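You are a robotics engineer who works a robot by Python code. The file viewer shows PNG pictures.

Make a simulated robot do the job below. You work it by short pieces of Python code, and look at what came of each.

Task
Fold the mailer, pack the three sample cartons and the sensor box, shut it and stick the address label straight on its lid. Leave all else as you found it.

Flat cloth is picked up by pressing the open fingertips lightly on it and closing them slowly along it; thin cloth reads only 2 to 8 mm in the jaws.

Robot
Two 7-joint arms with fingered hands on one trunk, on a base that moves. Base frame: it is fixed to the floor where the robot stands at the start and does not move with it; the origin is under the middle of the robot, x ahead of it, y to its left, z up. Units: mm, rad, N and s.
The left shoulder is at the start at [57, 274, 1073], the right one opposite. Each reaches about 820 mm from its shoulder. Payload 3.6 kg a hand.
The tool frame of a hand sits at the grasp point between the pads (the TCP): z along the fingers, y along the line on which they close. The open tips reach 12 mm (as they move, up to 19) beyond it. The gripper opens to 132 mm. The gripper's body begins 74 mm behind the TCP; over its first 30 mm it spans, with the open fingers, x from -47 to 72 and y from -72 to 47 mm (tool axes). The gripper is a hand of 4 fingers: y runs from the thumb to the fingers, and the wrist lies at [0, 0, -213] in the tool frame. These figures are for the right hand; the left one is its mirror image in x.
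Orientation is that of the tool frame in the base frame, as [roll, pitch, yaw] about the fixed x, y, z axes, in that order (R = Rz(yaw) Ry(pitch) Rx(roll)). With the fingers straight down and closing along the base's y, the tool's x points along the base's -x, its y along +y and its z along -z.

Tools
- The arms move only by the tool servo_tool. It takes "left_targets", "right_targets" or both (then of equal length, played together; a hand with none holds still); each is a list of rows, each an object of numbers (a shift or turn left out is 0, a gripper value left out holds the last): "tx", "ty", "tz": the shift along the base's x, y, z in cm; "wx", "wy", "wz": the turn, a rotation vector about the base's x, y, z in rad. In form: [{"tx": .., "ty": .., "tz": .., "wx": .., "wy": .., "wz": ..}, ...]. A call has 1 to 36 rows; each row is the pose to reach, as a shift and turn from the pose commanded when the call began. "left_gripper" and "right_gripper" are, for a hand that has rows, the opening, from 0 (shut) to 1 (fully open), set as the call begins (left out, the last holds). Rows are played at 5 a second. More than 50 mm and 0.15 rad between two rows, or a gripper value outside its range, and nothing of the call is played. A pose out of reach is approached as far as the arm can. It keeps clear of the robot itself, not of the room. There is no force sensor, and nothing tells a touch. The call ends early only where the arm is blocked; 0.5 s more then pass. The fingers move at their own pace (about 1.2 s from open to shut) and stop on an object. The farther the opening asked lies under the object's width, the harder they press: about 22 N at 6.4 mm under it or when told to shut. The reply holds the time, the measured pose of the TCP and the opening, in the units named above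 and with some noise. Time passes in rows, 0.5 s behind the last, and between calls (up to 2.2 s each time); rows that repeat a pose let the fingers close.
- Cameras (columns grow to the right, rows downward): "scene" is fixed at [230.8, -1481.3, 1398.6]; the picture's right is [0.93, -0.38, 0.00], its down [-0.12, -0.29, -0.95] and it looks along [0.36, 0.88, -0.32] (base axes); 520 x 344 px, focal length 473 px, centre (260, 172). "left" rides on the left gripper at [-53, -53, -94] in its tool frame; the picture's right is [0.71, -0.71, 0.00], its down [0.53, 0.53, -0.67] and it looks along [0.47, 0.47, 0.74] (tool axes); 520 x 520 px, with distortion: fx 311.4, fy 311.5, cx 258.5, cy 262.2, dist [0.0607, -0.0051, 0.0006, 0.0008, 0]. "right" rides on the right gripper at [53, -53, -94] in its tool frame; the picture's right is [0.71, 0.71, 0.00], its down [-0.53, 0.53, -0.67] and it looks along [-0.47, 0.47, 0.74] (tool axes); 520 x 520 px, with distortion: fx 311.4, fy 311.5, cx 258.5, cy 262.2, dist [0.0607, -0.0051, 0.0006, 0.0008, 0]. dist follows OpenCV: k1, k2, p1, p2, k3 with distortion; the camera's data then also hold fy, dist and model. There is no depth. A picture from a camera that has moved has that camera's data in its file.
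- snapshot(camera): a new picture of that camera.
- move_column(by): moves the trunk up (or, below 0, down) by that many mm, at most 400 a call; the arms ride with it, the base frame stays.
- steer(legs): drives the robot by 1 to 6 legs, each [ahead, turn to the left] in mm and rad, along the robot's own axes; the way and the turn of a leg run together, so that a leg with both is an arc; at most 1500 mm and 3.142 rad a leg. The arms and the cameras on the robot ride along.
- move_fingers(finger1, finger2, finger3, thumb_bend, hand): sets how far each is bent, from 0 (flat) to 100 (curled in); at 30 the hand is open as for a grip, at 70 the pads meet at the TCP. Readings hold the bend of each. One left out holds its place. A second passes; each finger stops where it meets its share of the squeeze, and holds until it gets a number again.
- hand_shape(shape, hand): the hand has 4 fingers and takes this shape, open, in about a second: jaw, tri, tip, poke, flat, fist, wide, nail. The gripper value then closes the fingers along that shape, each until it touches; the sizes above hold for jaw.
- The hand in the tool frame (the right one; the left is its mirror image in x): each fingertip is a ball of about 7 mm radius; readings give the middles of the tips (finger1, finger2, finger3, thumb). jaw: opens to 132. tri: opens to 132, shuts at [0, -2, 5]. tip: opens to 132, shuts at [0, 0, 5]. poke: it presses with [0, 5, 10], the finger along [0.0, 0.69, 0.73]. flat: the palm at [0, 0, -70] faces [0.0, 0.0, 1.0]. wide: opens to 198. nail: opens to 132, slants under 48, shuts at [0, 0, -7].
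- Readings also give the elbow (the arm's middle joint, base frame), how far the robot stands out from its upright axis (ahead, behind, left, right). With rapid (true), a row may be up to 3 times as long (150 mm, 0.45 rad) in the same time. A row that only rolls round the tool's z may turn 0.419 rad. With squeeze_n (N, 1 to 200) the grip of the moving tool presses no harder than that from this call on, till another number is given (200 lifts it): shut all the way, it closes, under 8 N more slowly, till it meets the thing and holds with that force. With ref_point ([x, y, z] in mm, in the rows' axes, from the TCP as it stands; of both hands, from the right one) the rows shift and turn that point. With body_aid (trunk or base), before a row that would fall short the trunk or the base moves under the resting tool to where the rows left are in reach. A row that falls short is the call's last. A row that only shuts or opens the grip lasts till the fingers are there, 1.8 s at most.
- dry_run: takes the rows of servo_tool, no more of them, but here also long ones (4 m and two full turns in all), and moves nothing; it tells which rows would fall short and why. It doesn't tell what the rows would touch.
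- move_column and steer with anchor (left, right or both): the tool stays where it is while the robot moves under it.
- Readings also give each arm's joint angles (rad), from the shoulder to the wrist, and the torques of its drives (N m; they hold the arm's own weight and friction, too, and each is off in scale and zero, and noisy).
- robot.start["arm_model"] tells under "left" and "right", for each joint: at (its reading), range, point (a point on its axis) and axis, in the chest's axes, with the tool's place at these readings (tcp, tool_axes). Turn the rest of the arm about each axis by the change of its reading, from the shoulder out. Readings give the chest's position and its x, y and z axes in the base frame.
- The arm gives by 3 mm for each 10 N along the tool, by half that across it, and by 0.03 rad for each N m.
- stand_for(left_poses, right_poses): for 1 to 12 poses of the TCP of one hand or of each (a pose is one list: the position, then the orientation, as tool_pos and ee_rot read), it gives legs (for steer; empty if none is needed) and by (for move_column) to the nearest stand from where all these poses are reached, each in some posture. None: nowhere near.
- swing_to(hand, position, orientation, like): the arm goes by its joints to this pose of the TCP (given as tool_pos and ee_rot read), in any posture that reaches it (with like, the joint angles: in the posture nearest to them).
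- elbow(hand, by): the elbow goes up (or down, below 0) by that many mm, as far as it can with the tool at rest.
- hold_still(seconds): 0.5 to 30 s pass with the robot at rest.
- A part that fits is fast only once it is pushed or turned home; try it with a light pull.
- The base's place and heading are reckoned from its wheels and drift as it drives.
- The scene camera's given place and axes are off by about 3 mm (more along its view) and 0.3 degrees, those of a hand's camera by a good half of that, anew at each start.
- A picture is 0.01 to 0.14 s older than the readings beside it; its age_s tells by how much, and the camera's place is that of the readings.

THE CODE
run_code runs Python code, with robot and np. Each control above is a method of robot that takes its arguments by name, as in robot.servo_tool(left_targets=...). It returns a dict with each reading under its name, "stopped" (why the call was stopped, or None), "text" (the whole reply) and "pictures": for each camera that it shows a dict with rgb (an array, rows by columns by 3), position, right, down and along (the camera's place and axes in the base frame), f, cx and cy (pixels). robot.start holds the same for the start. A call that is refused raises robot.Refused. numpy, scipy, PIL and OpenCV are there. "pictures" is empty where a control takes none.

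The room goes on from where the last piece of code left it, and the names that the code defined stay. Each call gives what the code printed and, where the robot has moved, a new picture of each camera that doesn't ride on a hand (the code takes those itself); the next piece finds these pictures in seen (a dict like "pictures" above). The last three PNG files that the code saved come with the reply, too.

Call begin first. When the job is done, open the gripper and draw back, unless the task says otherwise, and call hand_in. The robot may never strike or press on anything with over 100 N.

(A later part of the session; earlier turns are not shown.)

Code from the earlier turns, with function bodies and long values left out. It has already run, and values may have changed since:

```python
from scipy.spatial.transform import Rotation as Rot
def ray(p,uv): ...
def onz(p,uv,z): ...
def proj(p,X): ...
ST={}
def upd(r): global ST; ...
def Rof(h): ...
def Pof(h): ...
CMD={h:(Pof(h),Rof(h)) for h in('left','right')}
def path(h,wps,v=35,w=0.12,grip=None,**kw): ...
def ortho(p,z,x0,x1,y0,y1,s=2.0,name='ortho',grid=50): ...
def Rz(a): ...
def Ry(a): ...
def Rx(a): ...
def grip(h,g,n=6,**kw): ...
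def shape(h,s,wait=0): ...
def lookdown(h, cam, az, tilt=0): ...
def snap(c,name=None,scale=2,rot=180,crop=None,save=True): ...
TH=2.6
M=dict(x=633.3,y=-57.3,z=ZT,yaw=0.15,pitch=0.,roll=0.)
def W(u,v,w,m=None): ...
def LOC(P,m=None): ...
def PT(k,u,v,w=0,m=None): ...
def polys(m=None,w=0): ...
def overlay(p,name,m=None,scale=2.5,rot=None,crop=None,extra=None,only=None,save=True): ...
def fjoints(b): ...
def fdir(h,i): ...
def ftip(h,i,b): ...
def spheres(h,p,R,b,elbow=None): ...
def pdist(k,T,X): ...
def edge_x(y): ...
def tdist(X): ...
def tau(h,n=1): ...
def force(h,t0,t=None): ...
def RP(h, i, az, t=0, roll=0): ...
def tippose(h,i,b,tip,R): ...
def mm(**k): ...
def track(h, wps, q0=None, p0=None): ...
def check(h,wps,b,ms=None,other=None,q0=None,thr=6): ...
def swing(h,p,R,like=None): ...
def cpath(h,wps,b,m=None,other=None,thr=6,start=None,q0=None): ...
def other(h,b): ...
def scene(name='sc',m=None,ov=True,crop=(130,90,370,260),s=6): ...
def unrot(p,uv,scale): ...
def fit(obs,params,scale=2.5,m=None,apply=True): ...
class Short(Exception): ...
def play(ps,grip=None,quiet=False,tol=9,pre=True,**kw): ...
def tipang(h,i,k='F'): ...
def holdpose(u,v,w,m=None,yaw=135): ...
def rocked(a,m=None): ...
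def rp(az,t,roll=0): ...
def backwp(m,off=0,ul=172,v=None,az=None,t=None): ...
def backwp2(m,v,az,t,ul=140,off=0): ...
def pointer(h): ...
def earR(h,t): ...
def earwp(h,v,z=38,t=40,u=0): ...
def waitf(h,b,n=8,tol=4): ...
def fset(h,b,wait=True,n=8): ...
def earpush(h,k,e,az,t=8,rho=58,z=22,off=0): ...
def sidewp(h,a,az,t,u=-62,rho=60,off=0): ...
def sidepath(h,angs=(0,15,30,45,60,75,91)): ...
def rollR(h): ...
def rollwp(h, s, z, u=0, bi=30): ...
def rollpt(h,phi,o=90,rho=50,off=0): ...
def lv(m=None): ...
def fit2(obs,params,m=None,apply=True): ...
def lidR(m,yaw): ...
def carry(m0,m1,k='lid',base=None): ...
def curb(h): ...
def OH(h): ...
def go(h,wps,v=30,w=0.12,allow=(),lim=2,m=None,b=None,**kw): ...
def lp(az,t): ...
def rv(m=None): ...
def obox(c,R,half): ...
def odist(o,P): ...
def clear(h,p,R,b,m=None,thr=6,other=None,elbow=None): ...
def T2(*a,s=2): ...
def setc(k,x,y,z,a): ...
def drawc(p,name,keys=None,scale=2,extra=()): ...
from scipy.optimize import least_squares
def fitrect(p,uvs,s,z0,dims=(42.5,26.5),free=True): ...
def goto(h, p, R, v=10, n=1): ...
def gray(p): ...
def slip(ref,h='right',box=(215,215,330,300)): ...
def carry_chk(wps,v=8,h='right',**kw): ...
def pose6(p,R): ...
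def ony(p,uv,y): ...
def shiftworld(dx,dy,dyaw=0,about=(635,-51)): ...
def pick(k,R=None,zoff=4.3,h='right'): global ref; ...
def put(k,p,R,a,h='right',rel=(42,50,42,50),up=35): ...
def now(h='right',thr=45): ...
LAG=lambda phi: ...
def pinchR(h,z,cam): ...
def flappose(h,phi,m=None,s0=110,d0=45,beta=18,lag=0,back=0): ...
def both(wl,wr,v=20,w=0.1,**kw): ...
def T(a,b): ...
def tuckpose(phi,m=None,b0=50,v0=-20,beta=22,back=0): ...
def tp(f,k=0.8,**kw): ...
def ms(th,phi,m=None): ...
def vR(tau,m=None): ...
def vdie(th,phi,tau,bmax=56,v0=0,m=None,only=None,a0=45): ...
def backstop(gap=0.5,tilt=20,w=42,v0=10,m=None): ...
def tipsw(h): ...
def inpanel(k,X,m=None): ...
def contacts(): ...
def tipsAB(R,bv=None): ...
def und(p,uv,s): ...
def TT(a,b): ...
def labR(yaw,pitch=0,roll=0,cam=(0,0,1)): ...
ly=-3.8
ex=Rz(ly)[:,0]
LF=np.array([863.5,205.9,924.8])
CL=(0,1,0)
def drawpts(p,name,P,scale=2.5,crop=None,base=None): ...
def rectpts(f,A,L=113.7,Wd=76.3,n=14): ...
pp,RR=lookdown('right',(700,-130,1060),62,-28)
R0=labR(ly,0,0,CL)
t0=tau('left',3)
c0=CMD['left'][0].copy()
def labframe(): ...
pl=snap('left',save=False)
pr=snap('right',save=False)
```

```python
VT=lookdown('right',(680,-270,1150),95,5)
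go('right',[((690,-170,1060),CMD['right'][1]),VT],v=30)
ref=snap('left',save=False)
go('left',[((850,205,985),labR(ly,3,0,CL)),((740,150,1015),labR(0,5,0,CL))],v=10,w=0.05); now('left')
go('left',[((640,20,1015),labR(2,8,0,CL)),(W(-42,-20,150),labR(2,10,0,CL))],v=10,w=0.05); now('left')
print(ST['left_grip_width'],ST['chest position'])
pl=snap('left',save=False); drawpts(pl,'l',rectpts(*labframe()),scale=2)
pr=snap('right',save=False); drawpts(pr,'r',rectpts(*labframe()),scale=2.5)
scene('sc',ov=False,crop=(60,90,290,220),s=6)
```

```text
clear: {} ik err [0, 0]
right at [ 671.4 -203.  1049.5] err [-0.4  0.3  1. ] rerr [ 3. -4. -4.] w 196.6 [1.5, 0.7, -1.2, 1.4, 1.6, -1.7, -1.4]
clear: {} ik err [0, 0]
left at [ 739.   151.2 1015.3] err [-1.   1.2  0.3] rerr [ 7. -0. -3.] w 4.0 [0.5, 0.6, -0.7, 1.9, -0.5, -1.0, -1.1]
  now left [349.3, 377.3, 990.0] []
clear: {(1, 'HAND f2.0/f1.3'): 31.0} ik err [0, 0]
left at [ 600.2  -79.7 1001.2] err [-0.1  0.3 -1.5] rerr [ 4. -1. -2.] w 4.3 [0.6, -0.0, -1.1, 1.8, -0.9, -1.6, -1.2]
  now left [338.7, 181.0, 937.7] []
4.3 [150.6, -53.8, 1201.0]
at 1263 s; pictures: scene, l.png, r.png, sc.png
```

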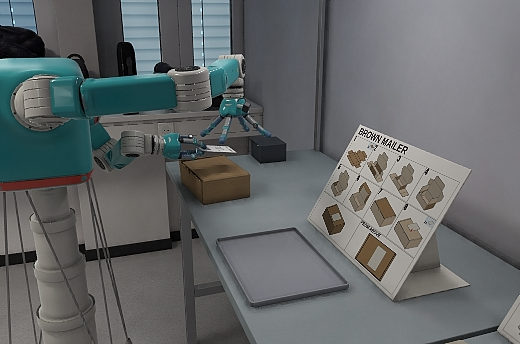

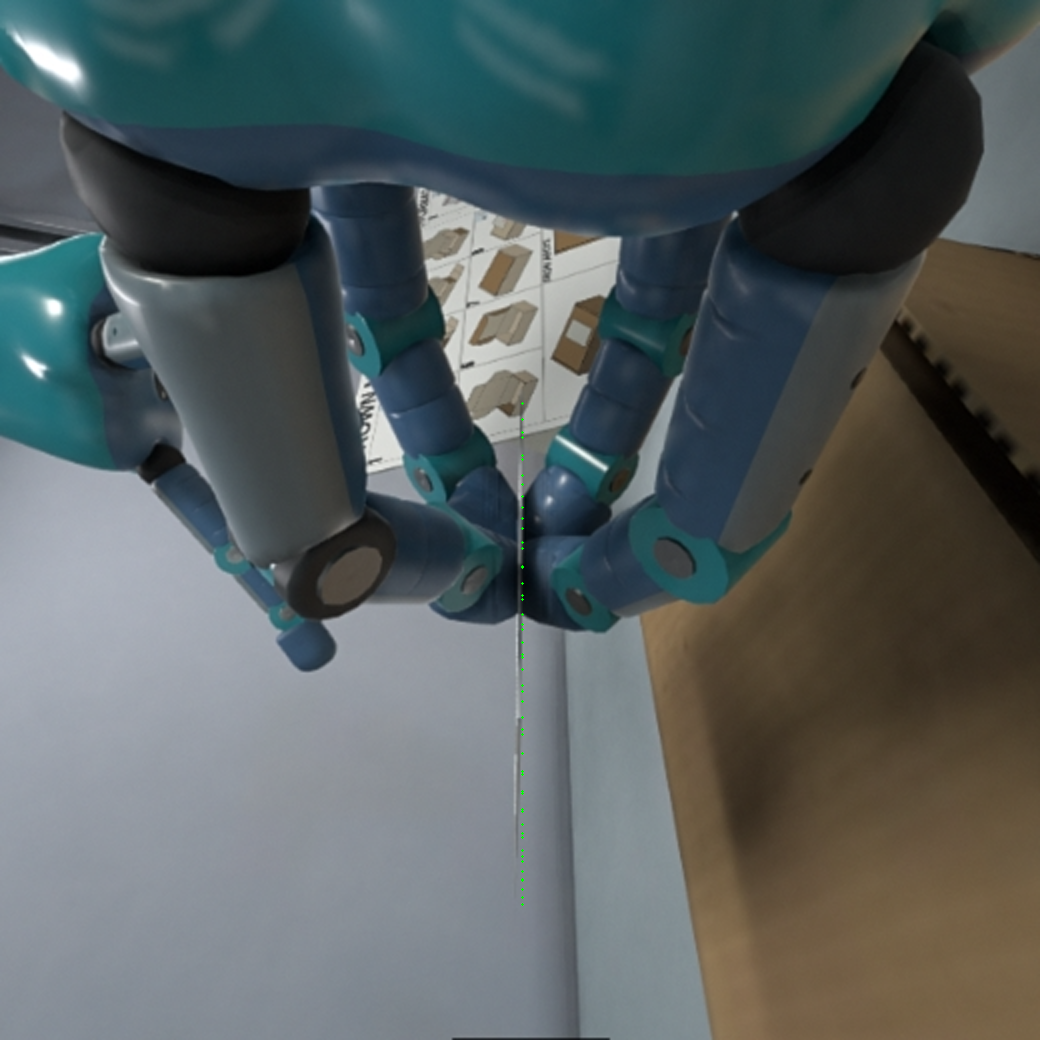

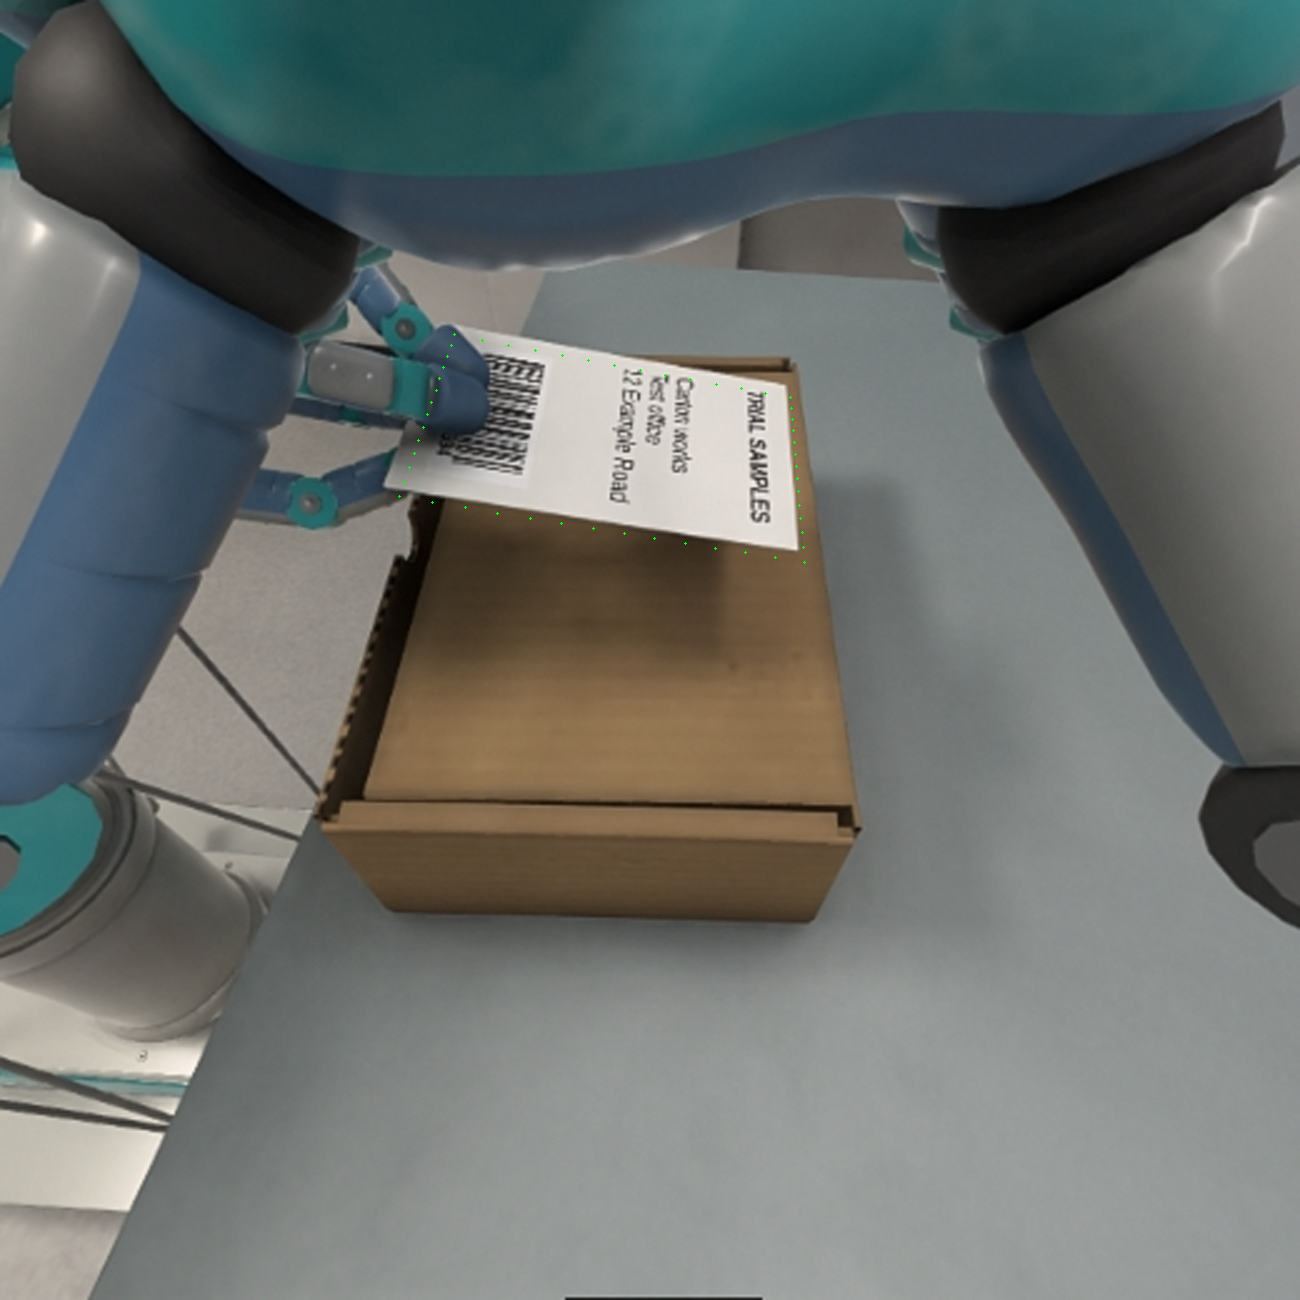

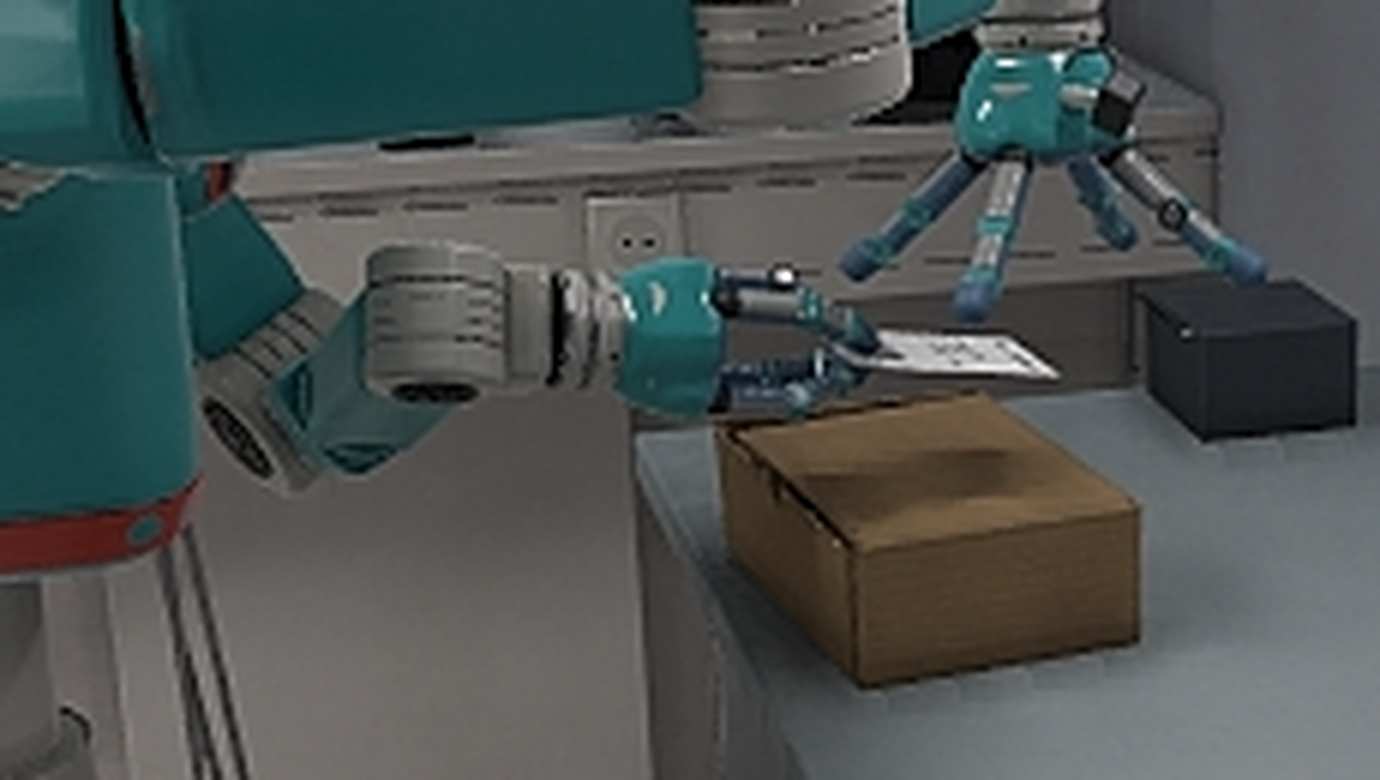

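```python
def onplane(p,uv,s,o0,n):
    o,v=ray(p,unrot(p,uv,s)); return o+v*((o0-o)@n)/(v@n)
f,A=labframe()
Q=[A.T@(onplane(pr,q,2.5,f,A[:,2])-f) for q in [(385,487),(798,549),(785,384)]]; print(np.round(Q,1))
print('yaw in hand',np.degrees(np.arctan2(*(Q[1]-Q[0])[1::-1])),np.degrees(np.arctan2(*(Q[2]-Q[1])[1::-1]))-90)
print(fitrect(pr,[(785,384),(798,549),(385,487),(452,326)],2.5,990,dims=(56.85,38.15)))
L=[onz(pr,unrot(pr,q,2.5),z) for q,z in [((364,797),925),((852,806),927),((797,372),927),((442,502),925),((342,801),928),((837,812),928),((391,910),850.5),((813,921),850.5)]]
print(np.round(L,1)); print(np.round([LOC(x) for x in L],1))
ang=lambda a,b: round(float(np.degrees(np.arctan2(b[1]-a[1],b[0]-a[0]))),2)
print(ang(L[0],L[1]),ang(L[1],L[2])-90,ang(L[0],L[3])-90,ang(L[4],L[5]),ang(L[6],L[7]))
print('lid top model',[np.round(LOC(PT('lid',s,0,-TH)),1) for s in (151.7,226,301)])
```

```text
[[ -4.2 -35.5  -0. ]
 [112.1 -33.5   0. ]
 [112.3  45.2   0. ]]
yaw in hand 0.9775577946070612 -0.09891919887176925
(array([647.3, -76.8, 995.5,   0.8,   8. ,   0.2]), 1.2)
[[ 578.6 -170.3  925. ]
 [ 728.2 -162.2  927. ]
 [ 717.7   60.6  927. ]
 [ 570.3  -38.6  925. ]
 [ 573.8 -173.5  928. ]
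 [ 723.4 -165.1  928. ]
 [ 570.3 -181.   850.5]
 [ 728.3 -172.5  850.5]]
[[ -66.8 -109.6   72.3]
 [  83.  -106.7   74.3]
 [  80.2  116.4   74.3]
 [ -70.6   22.3   72.3]
 [ -71.8 -112.5   75.3]
 [  78.  -109.3   75.3]
 [ -75.5 -119.9   -2.2]
 [  82.6 -116.9   -2.2]]
3.12 2.719999999999999 3.6299999999999955 3.22 3.1
lid top model [array([83.2, -0. , 74.7]), array([ 8.9, -0. , 73.4]), array([-66.1,  -0. ,  72.1])]
at 1263 s; pictures: none, as the robot has not moved
```

```python
M.update(x=642.3,y=-56.3,yaw=3.1,B=86,F=88); M.update(ms(-1,85))
ZL=74.3
def labpose(h,pitch=16,u=65,v=-20,dyaw=0,Lf=105):
    yaw=M['yaw']+dyaw; A=Rz(yaw)@Ry(pitch)
    return W(u,v,ZL+h)-A[:,0]*Lf,labR(yaw,pitch,0,CL)
pL,RL=labpose(0); print(pL,clear('left',pL,RL,[70]*4,thr=15))
pL,RL=labpose(10,dyaw=-0.5)
go('left',[(pL+[0,0,15],RL),(pL,RL)],v=6,w=0.04); goto('left',pL,RL,v=3)
VT2=lookdown('right',(668,-170,1170),93,22)
go('right',[VT2],v=20)
upd(robot.hold_still(seconds=1))
pr=snap('right','r',scale=3)
pl=snap('left',save=False); drawpts(pl,'l',rectpts(*labframe()),scale=1.5)
```

```text
[607.5 -78.2 956. ] ['F/f1.0 9', 'lid/f0.1 9', 'tuck/f0.1 11']
clear: {(0, 'HAND f2.0/f1.3'): 33.0} ik err [0, 0]
left at [606.6 -76.5 963.9] err [-0.9  0.8 -2.1] rerr [ 0.  1. -2.] w 4.3 [0.5, -0.0, -1.0, 1.8, -0.8, -1.5, -1.2]
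left at [607.6, -79.3, 965.9] want [607.5 -77.3 966. ]
clear: {(0, 'HAND f1.3/f2.0'): 31.0, (0, 'HAND f1.3/f3.0'): 25.0} ik err [0]
right at [ 663.1 -137.2 1052.3] err [-0.8 -1.5 -1. ] rerr [-2. -2. -1.] w 196.6 [1.7, 0.3, -1.4, 1.1, 1.6, -1.8, -1.3]
at 1269 s; pictures: scene, r.png, l.png
```

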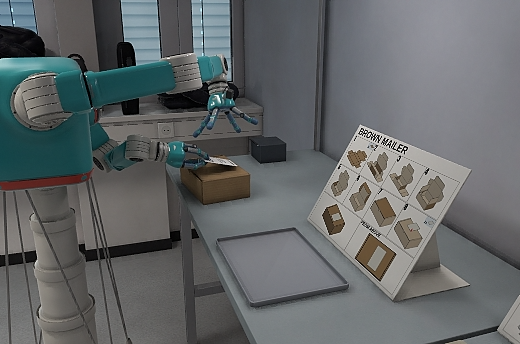

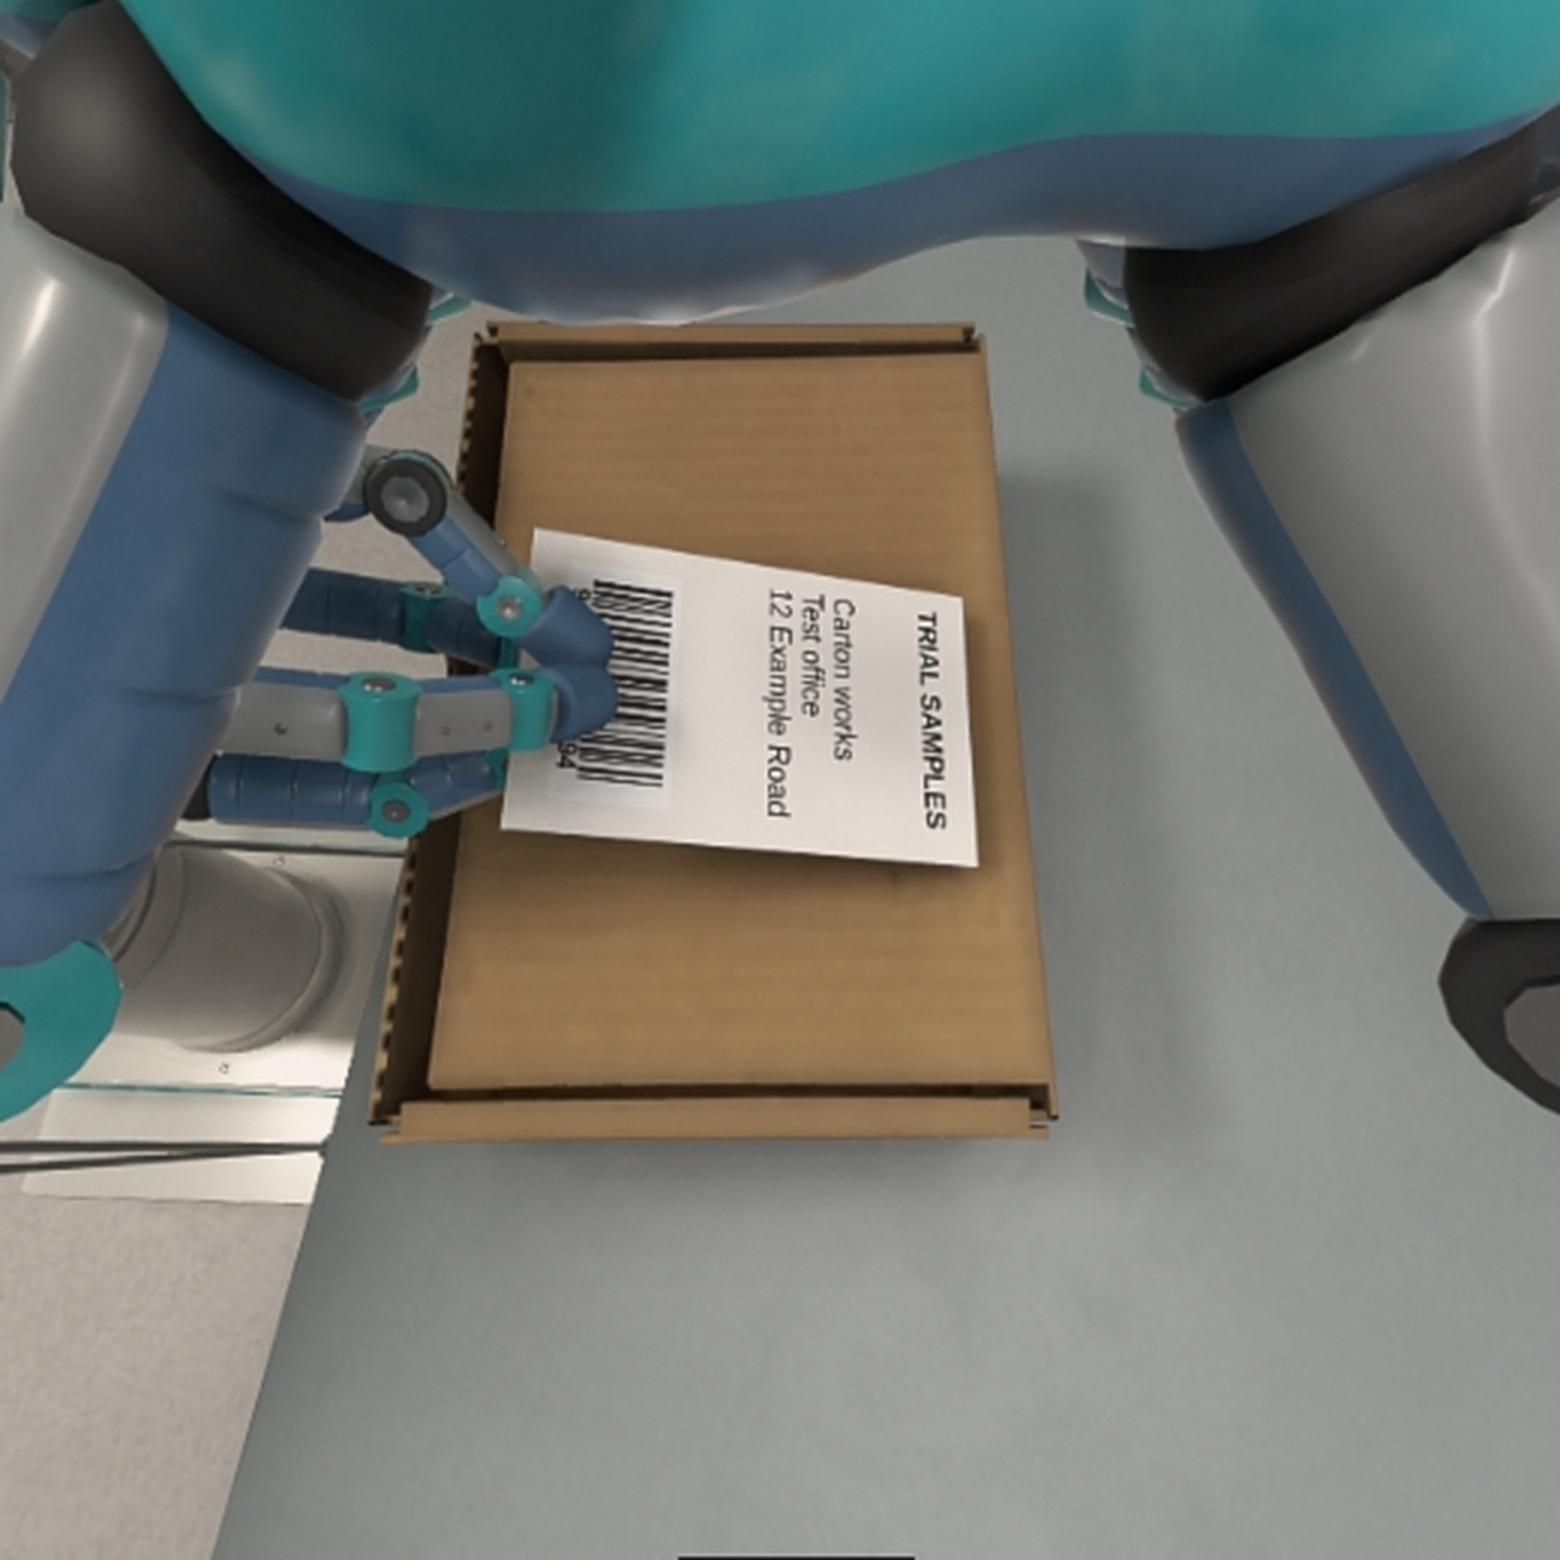

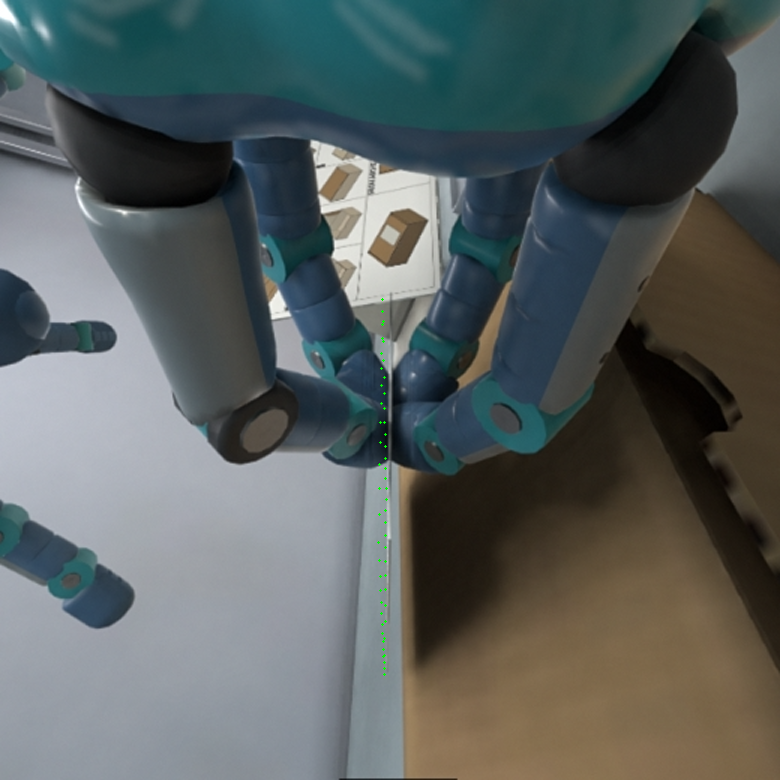

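```python
def pnp(p,uvs,s,dims,x0):
    # corners in order BL,BR,FR,FL ; returns centre, R
    Q=np.array([(1,1,0),(1,-1,0),(-1,-1,0),(-1,1,0)])*[*dims,0]; U=np.array([unrot(p,uv,s) for uv in uvs])
    def f(x): R=Rz(x[3])@Ry(x[4])@Rx(x[5]); return np.concatenate([np.array(proj(p,x[:3]+R@q)).ravel()[:2]-u for q,u in zip(Q,U)])
    r=least_squares(f,x0); print(np.round(r.x,1),'res',np.abs(r.fun).max().round(2)); return r.x[:3],Rz(r.x[3])@Ry(r.x[4])@Rx(r.x[5])
cl,Rl=pnp(pr,[(962,597),(978,866),(501,828),(534,528)],3,(56.85,38.15),[650,-78,950,3,16,0])
cd,Rd=pnp(pr,[(986,351),(1052,1084),(429,1089),(511,364)],3,(76,110.5),[650,-56,926,3,0,0])
print('label in lid frame',np.round(Rd.T@(cl-cd),1),np.round(Rot.from_matrix(Rd.T@Rl).as_euler('ZYX',degrees=True),1))
print('far corners',[np.round(Rd.T@(cl+Rl@[56.85,s*38.15,0]-cd),1) for s in (1,-1)])
# direct: far edge vs hinge edge
E=[onz(pr,unrot(pr,q,3),z) for q,z in [((962,597),937),((978,866),937),((986,351),927),((1052,1084),927),((511,364),925),((429,1089),925)]]
print(ang(E[1],E[0])-90,ang(E[3],E[2])-90,ang(E[5],E[4])-90,np.linalg.norm(E[0]-E[1]))
print(np.round([LOC(x) for x in E],1), Rot.from_matrix(labframe()[1]).as_euler('ZYX',degrees=True))
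```

```text
[653.4 -76.6 953.8   2.3  15.4  -0.2] res 0.27
[647.2 -55.6 923.5   3.1  -2.1   0.6] res 0.25
label in lid frame [  6.2 -20.9  30.3] [-0.9 17.4 -0.9]
far corners [array([60.8, 16.3, 12.7]), array([ 60. , -60. ,  13.8])]
2.230000000000004 2.8799999999999955 3.25 76.39743326373365
[[  65.9   17.2   84.3]
 [  64.7  -59.1   84.3]
 [  81.1  111.3   74.3]
 [  80.3 -110.1   74.3]
 [ -69.7  108.2   72.3]
 [ -69.1 -110.3   72.3]] [ 2.5 16.   0. ]
at 1269 s; pictures: none, as the robot has not moved
```

```python
off=CMD['left'][0]-labpose(10,dyaw=-0.5)[0]; print(off)
def lp_(h,pitch=16,**kw):
    p,R=labpose(h,pitch,u=62.5,v=-19.5,dyaw=0.3,**kw); return p+off,R
path('left',[lp_(10),lp_(4)],v=2,w=0.02)
pr=snap('right',save=False)
ortho(pr,931,560,740,-190,70,s=5,name='o1',grid=50)
path('left',[lp_(-1.5)],v=1,w=0.02)
pr=snap('right','r',scale=3)
pl=snap('left',save=False); drawpts(pl,'l',rectpts(*labframe()),scale=2.5)
```

```text
[ 0.7 -1.   1.7]
left at [604.8 -78.  960.5] err [-0.9  1.4 -1.1] rerr [-0.  2. -8.] w 3.5 [0.5, -0.0, -1.1, 1.8, -0.8, -1.5, -1.2]
left at [604.2 -79.2 954.7] err [-1.5  0.2 -1.4] rerr [ 2.  2. -6.] w 4.2 [0.5, -0.0, -1.1, 1.7, -0.8, -1.5, -1.2]
at 1272 s; pictures: scene, o1.png, r.png, l.png
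```

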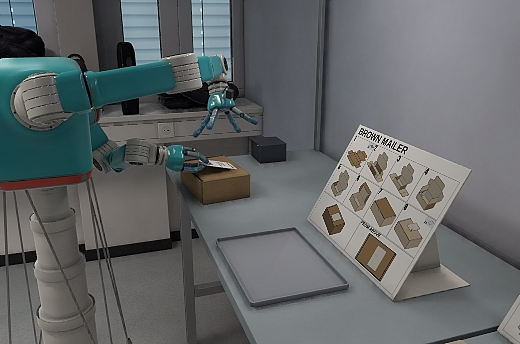

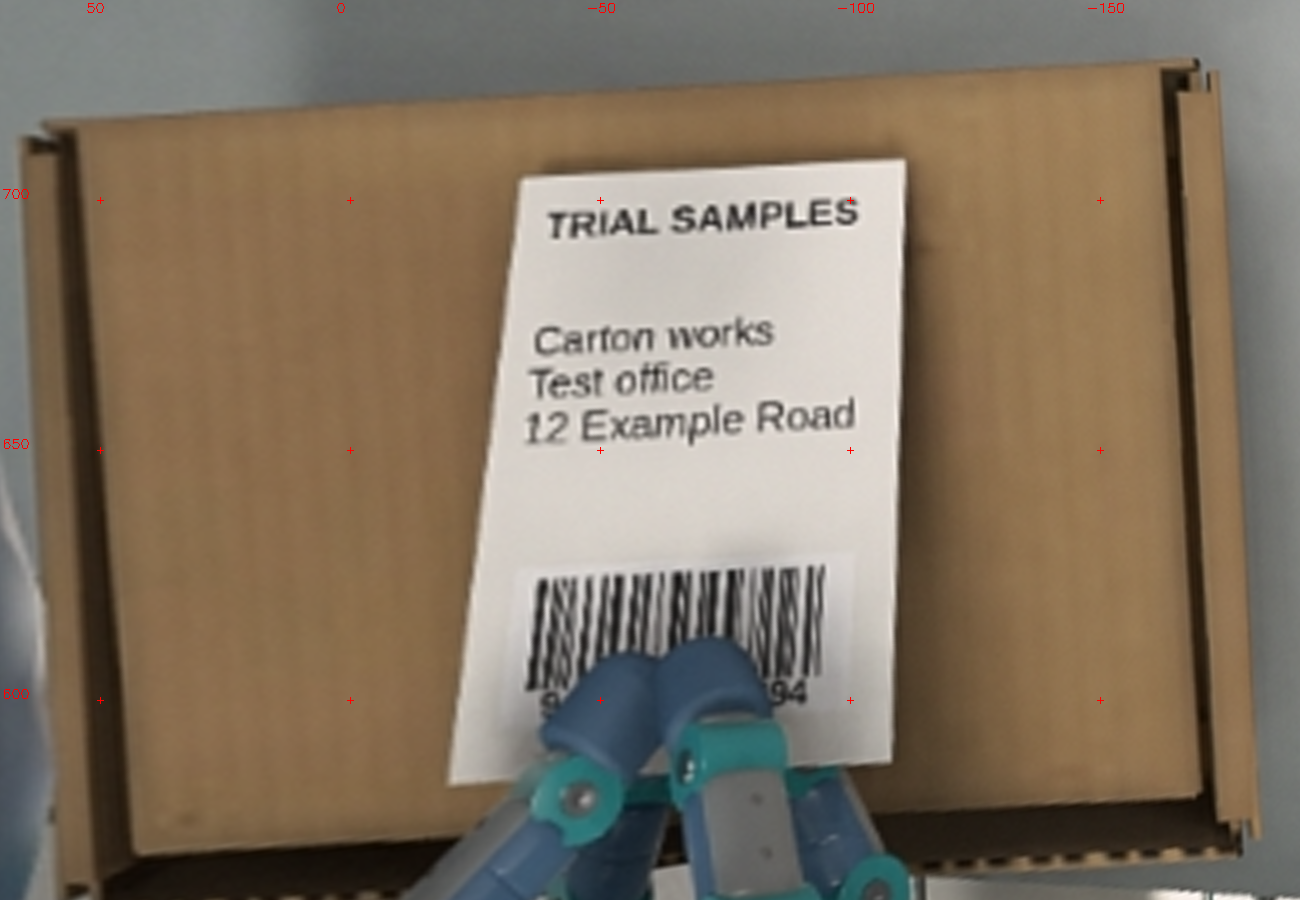

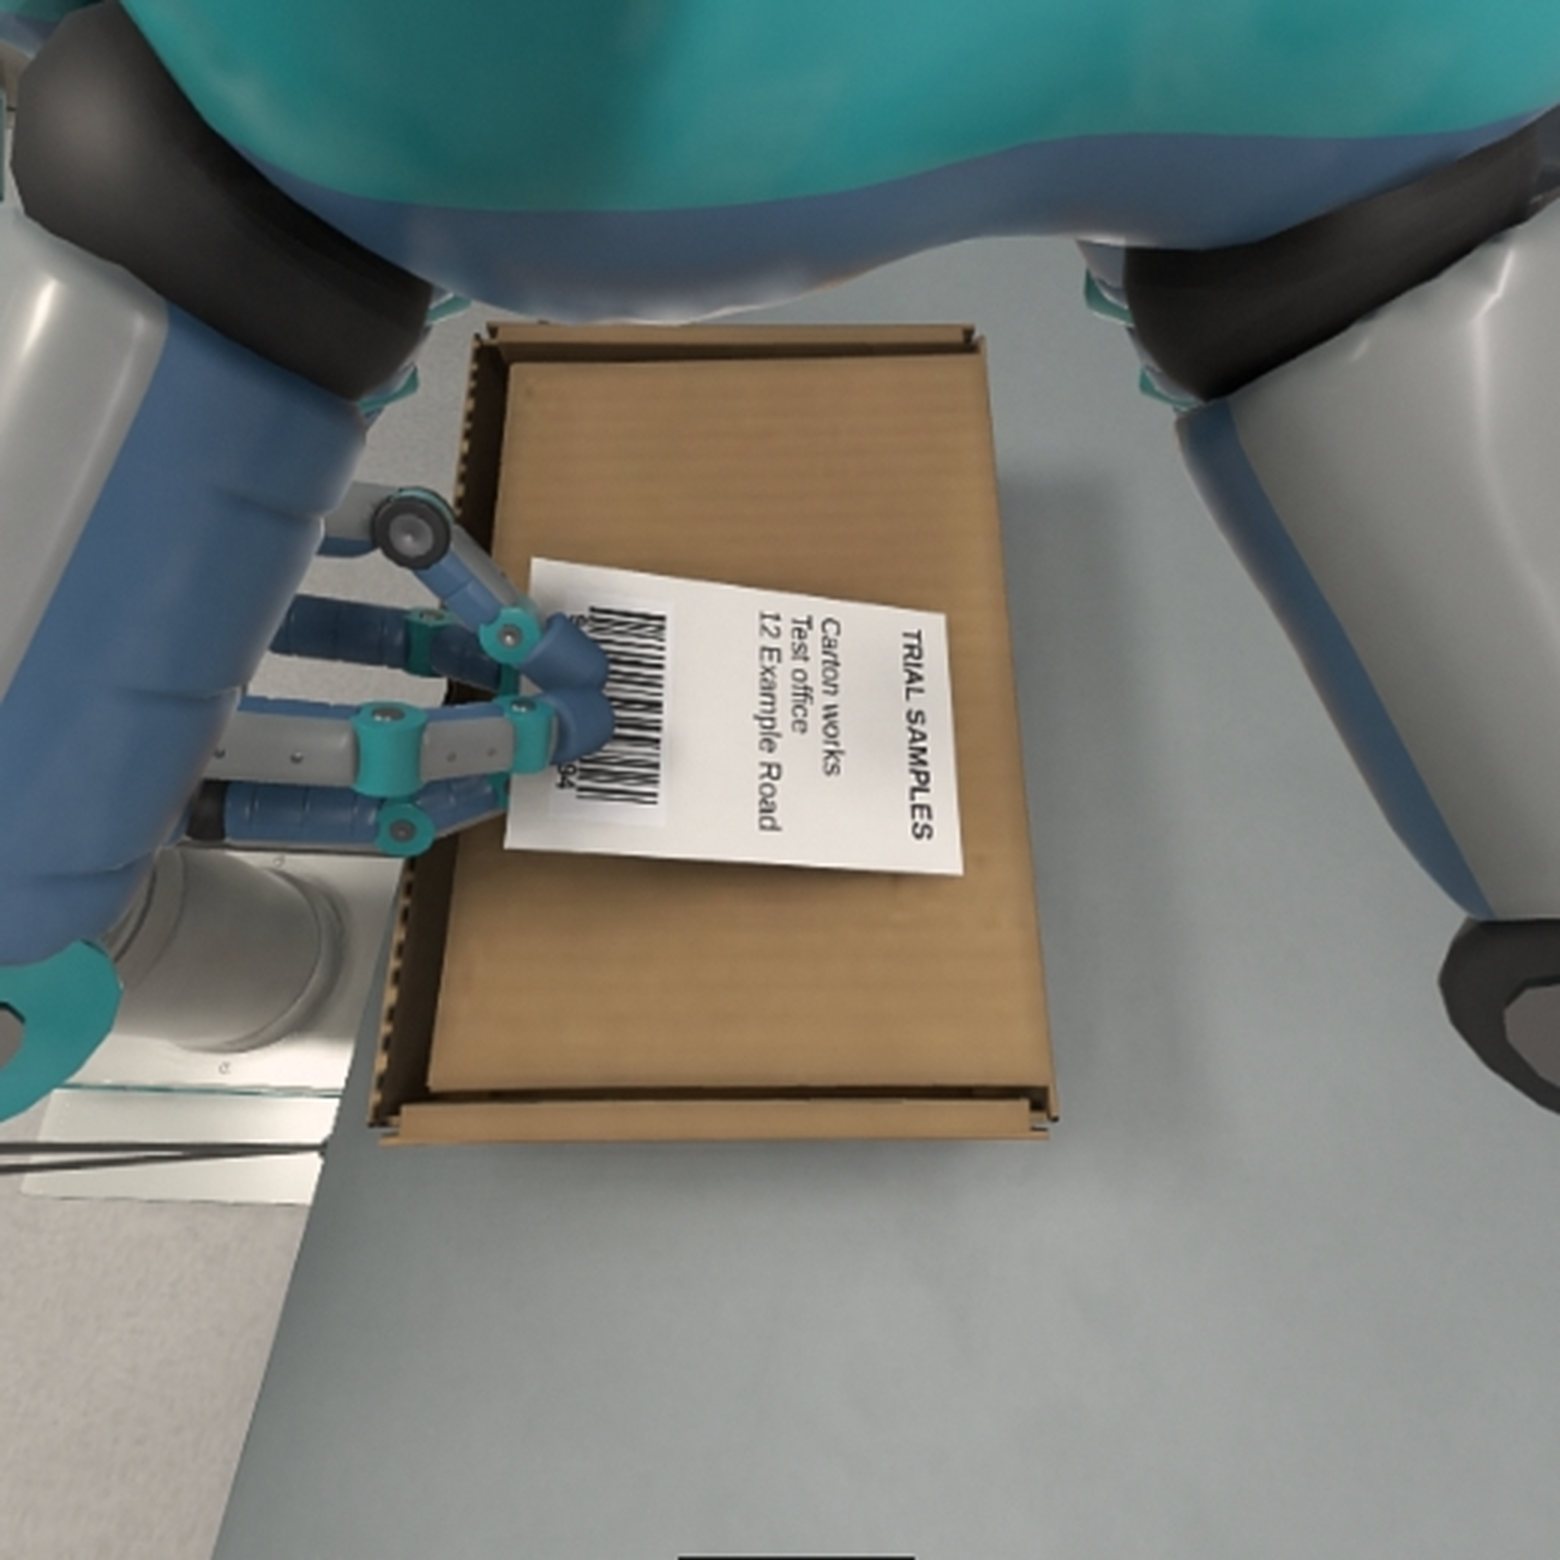

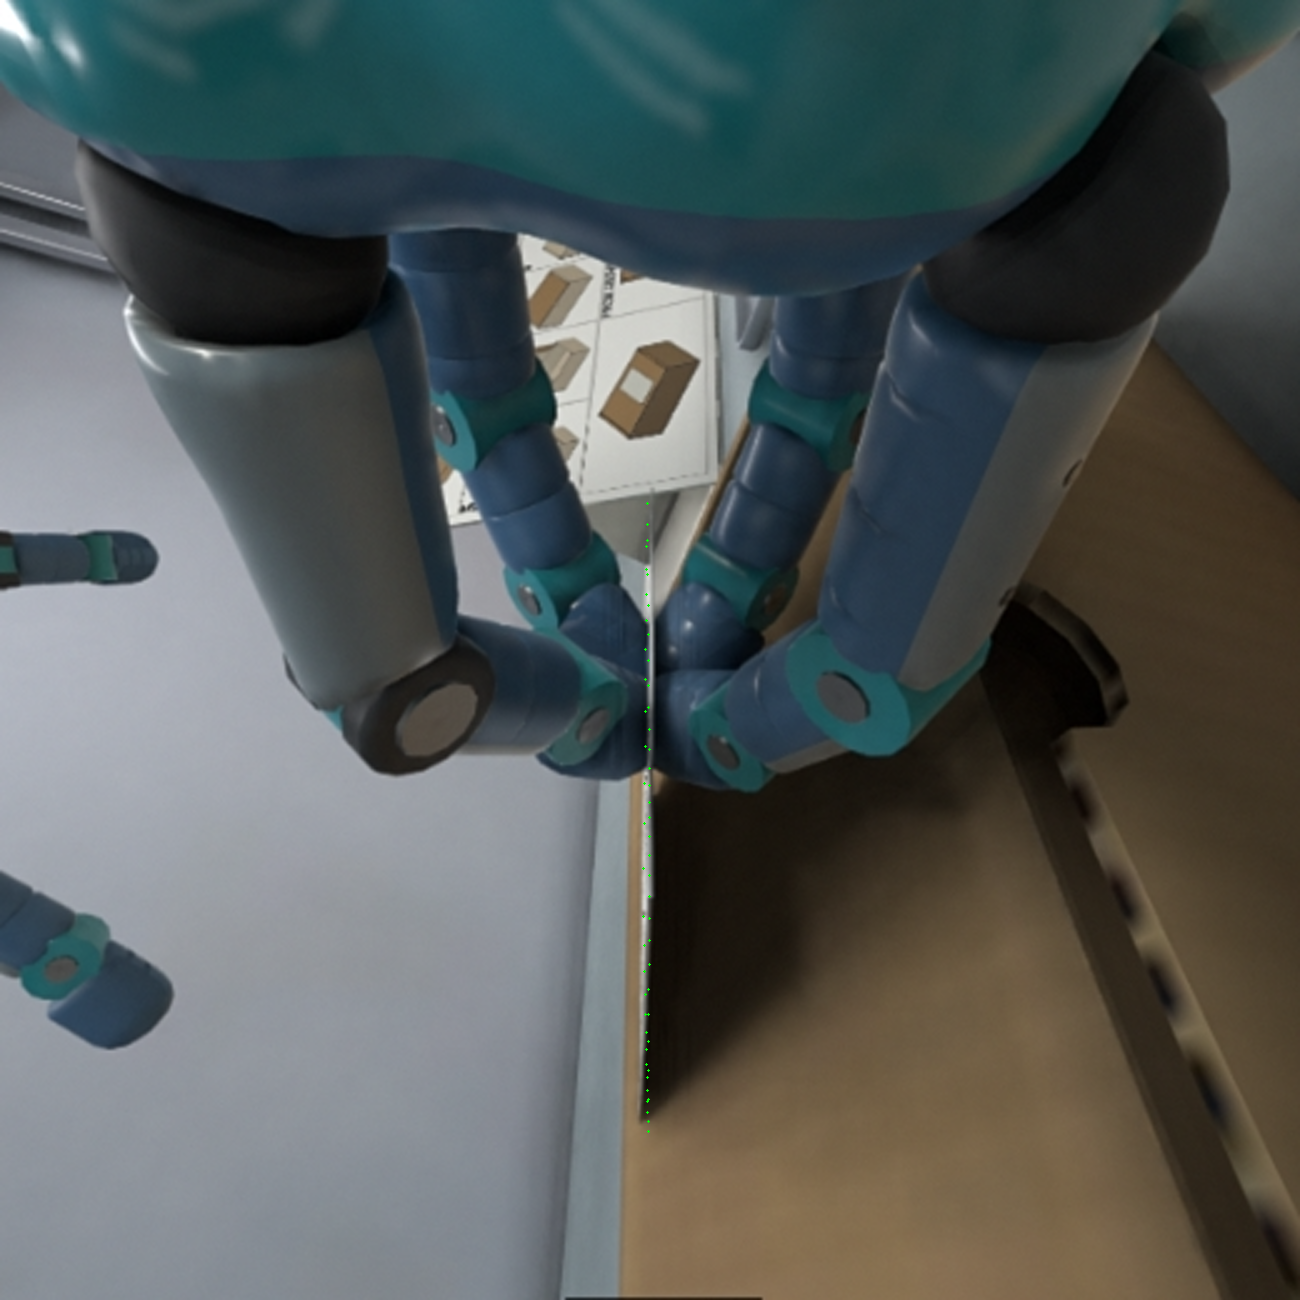

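```python
E=[onz(pr,unrot(pr,q,3),927) for q in [(945,614),(963,875),(986,351),(1052,1084)]]
print(ang(E[1],E[0])-90,ang(E[3],E[2])-90,np.round([LOC(x) for x in E],1))
path('left',[lp_(-4)],v=1,w=0.02)
go('right',[(CMD['right'][0]+[10,0,20],None)],v=20)
shape('right','jaw',0.5); fset('right',[55]*4); upd(robot.hold_still(seconds=1.5)); TIP0=ST['right_fingertips']; print(TIP0)
def presspose(u,v,w,tau=15):
    R=vR(tau); oA,oB=tipsAB(R); return W(u,v,w+7.5)-oB,R
go('right',[presspose(56,-21,74+50),presspose(56,-21,74+9)],v=12)
print([np.round(LOC(x),1) for x in tipsw('right')])
pr=snap('right','r',scale=2.5)
pl=snap('left',save=False); drawpts(pl,'l',rectpts(*labframe()),scale=2.5)
```

```text
3.069999999999993 2.8799999999999955 [[  62.9   18.    74.3]
 [  62.9  -58.6   74.3]
 [  81.2  111.8   74.3]
 [  80.4 -109.7   74.3]]
left at [604.2 -79.3 952.6] err [-1.5  0.1 -1. ] rerr [ 2.  1. -6.] w 3.9 [0.5, -0.0, -1.1, 1.7, -0.8, -1.5, -1.2]
clear: {} ik err [0]
right at [ 672.7 -134.2 1073.3] err [-1.2  1.5 -0. ] rerr [ 1. -2.  1.] w 196.6 [1.8, 0.3, -1.4, 1.0, 1.6, -1.9, -1.4]
right bend [53.0, 53.0, 53.0, 55.0]
[[31.2, 0.5, 5.7], [0.4, 32.5, 5.2], [-31.8, -0.4, 4.9], [-0.3, -30.2, 5.4]]
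clear: {} ik err [0, 0]
right at [719.5 -72.5 955.4] err [-0.5  1.1  1. ] rerr [ 2. -1.  5.] w 30.0 [1.5, 0.3, -1.4, 1.1, 1.3, -1.3, -1.3]
[array([ 56.2, -42.1,  91.3]), array([55. ,  2.3, 91.6]), array([ 98.7,   1.5, 103.2]), array([ 98.5, -41.4, 103. ])]
at 1282 s; pictures: scene, r.png, l.png
```

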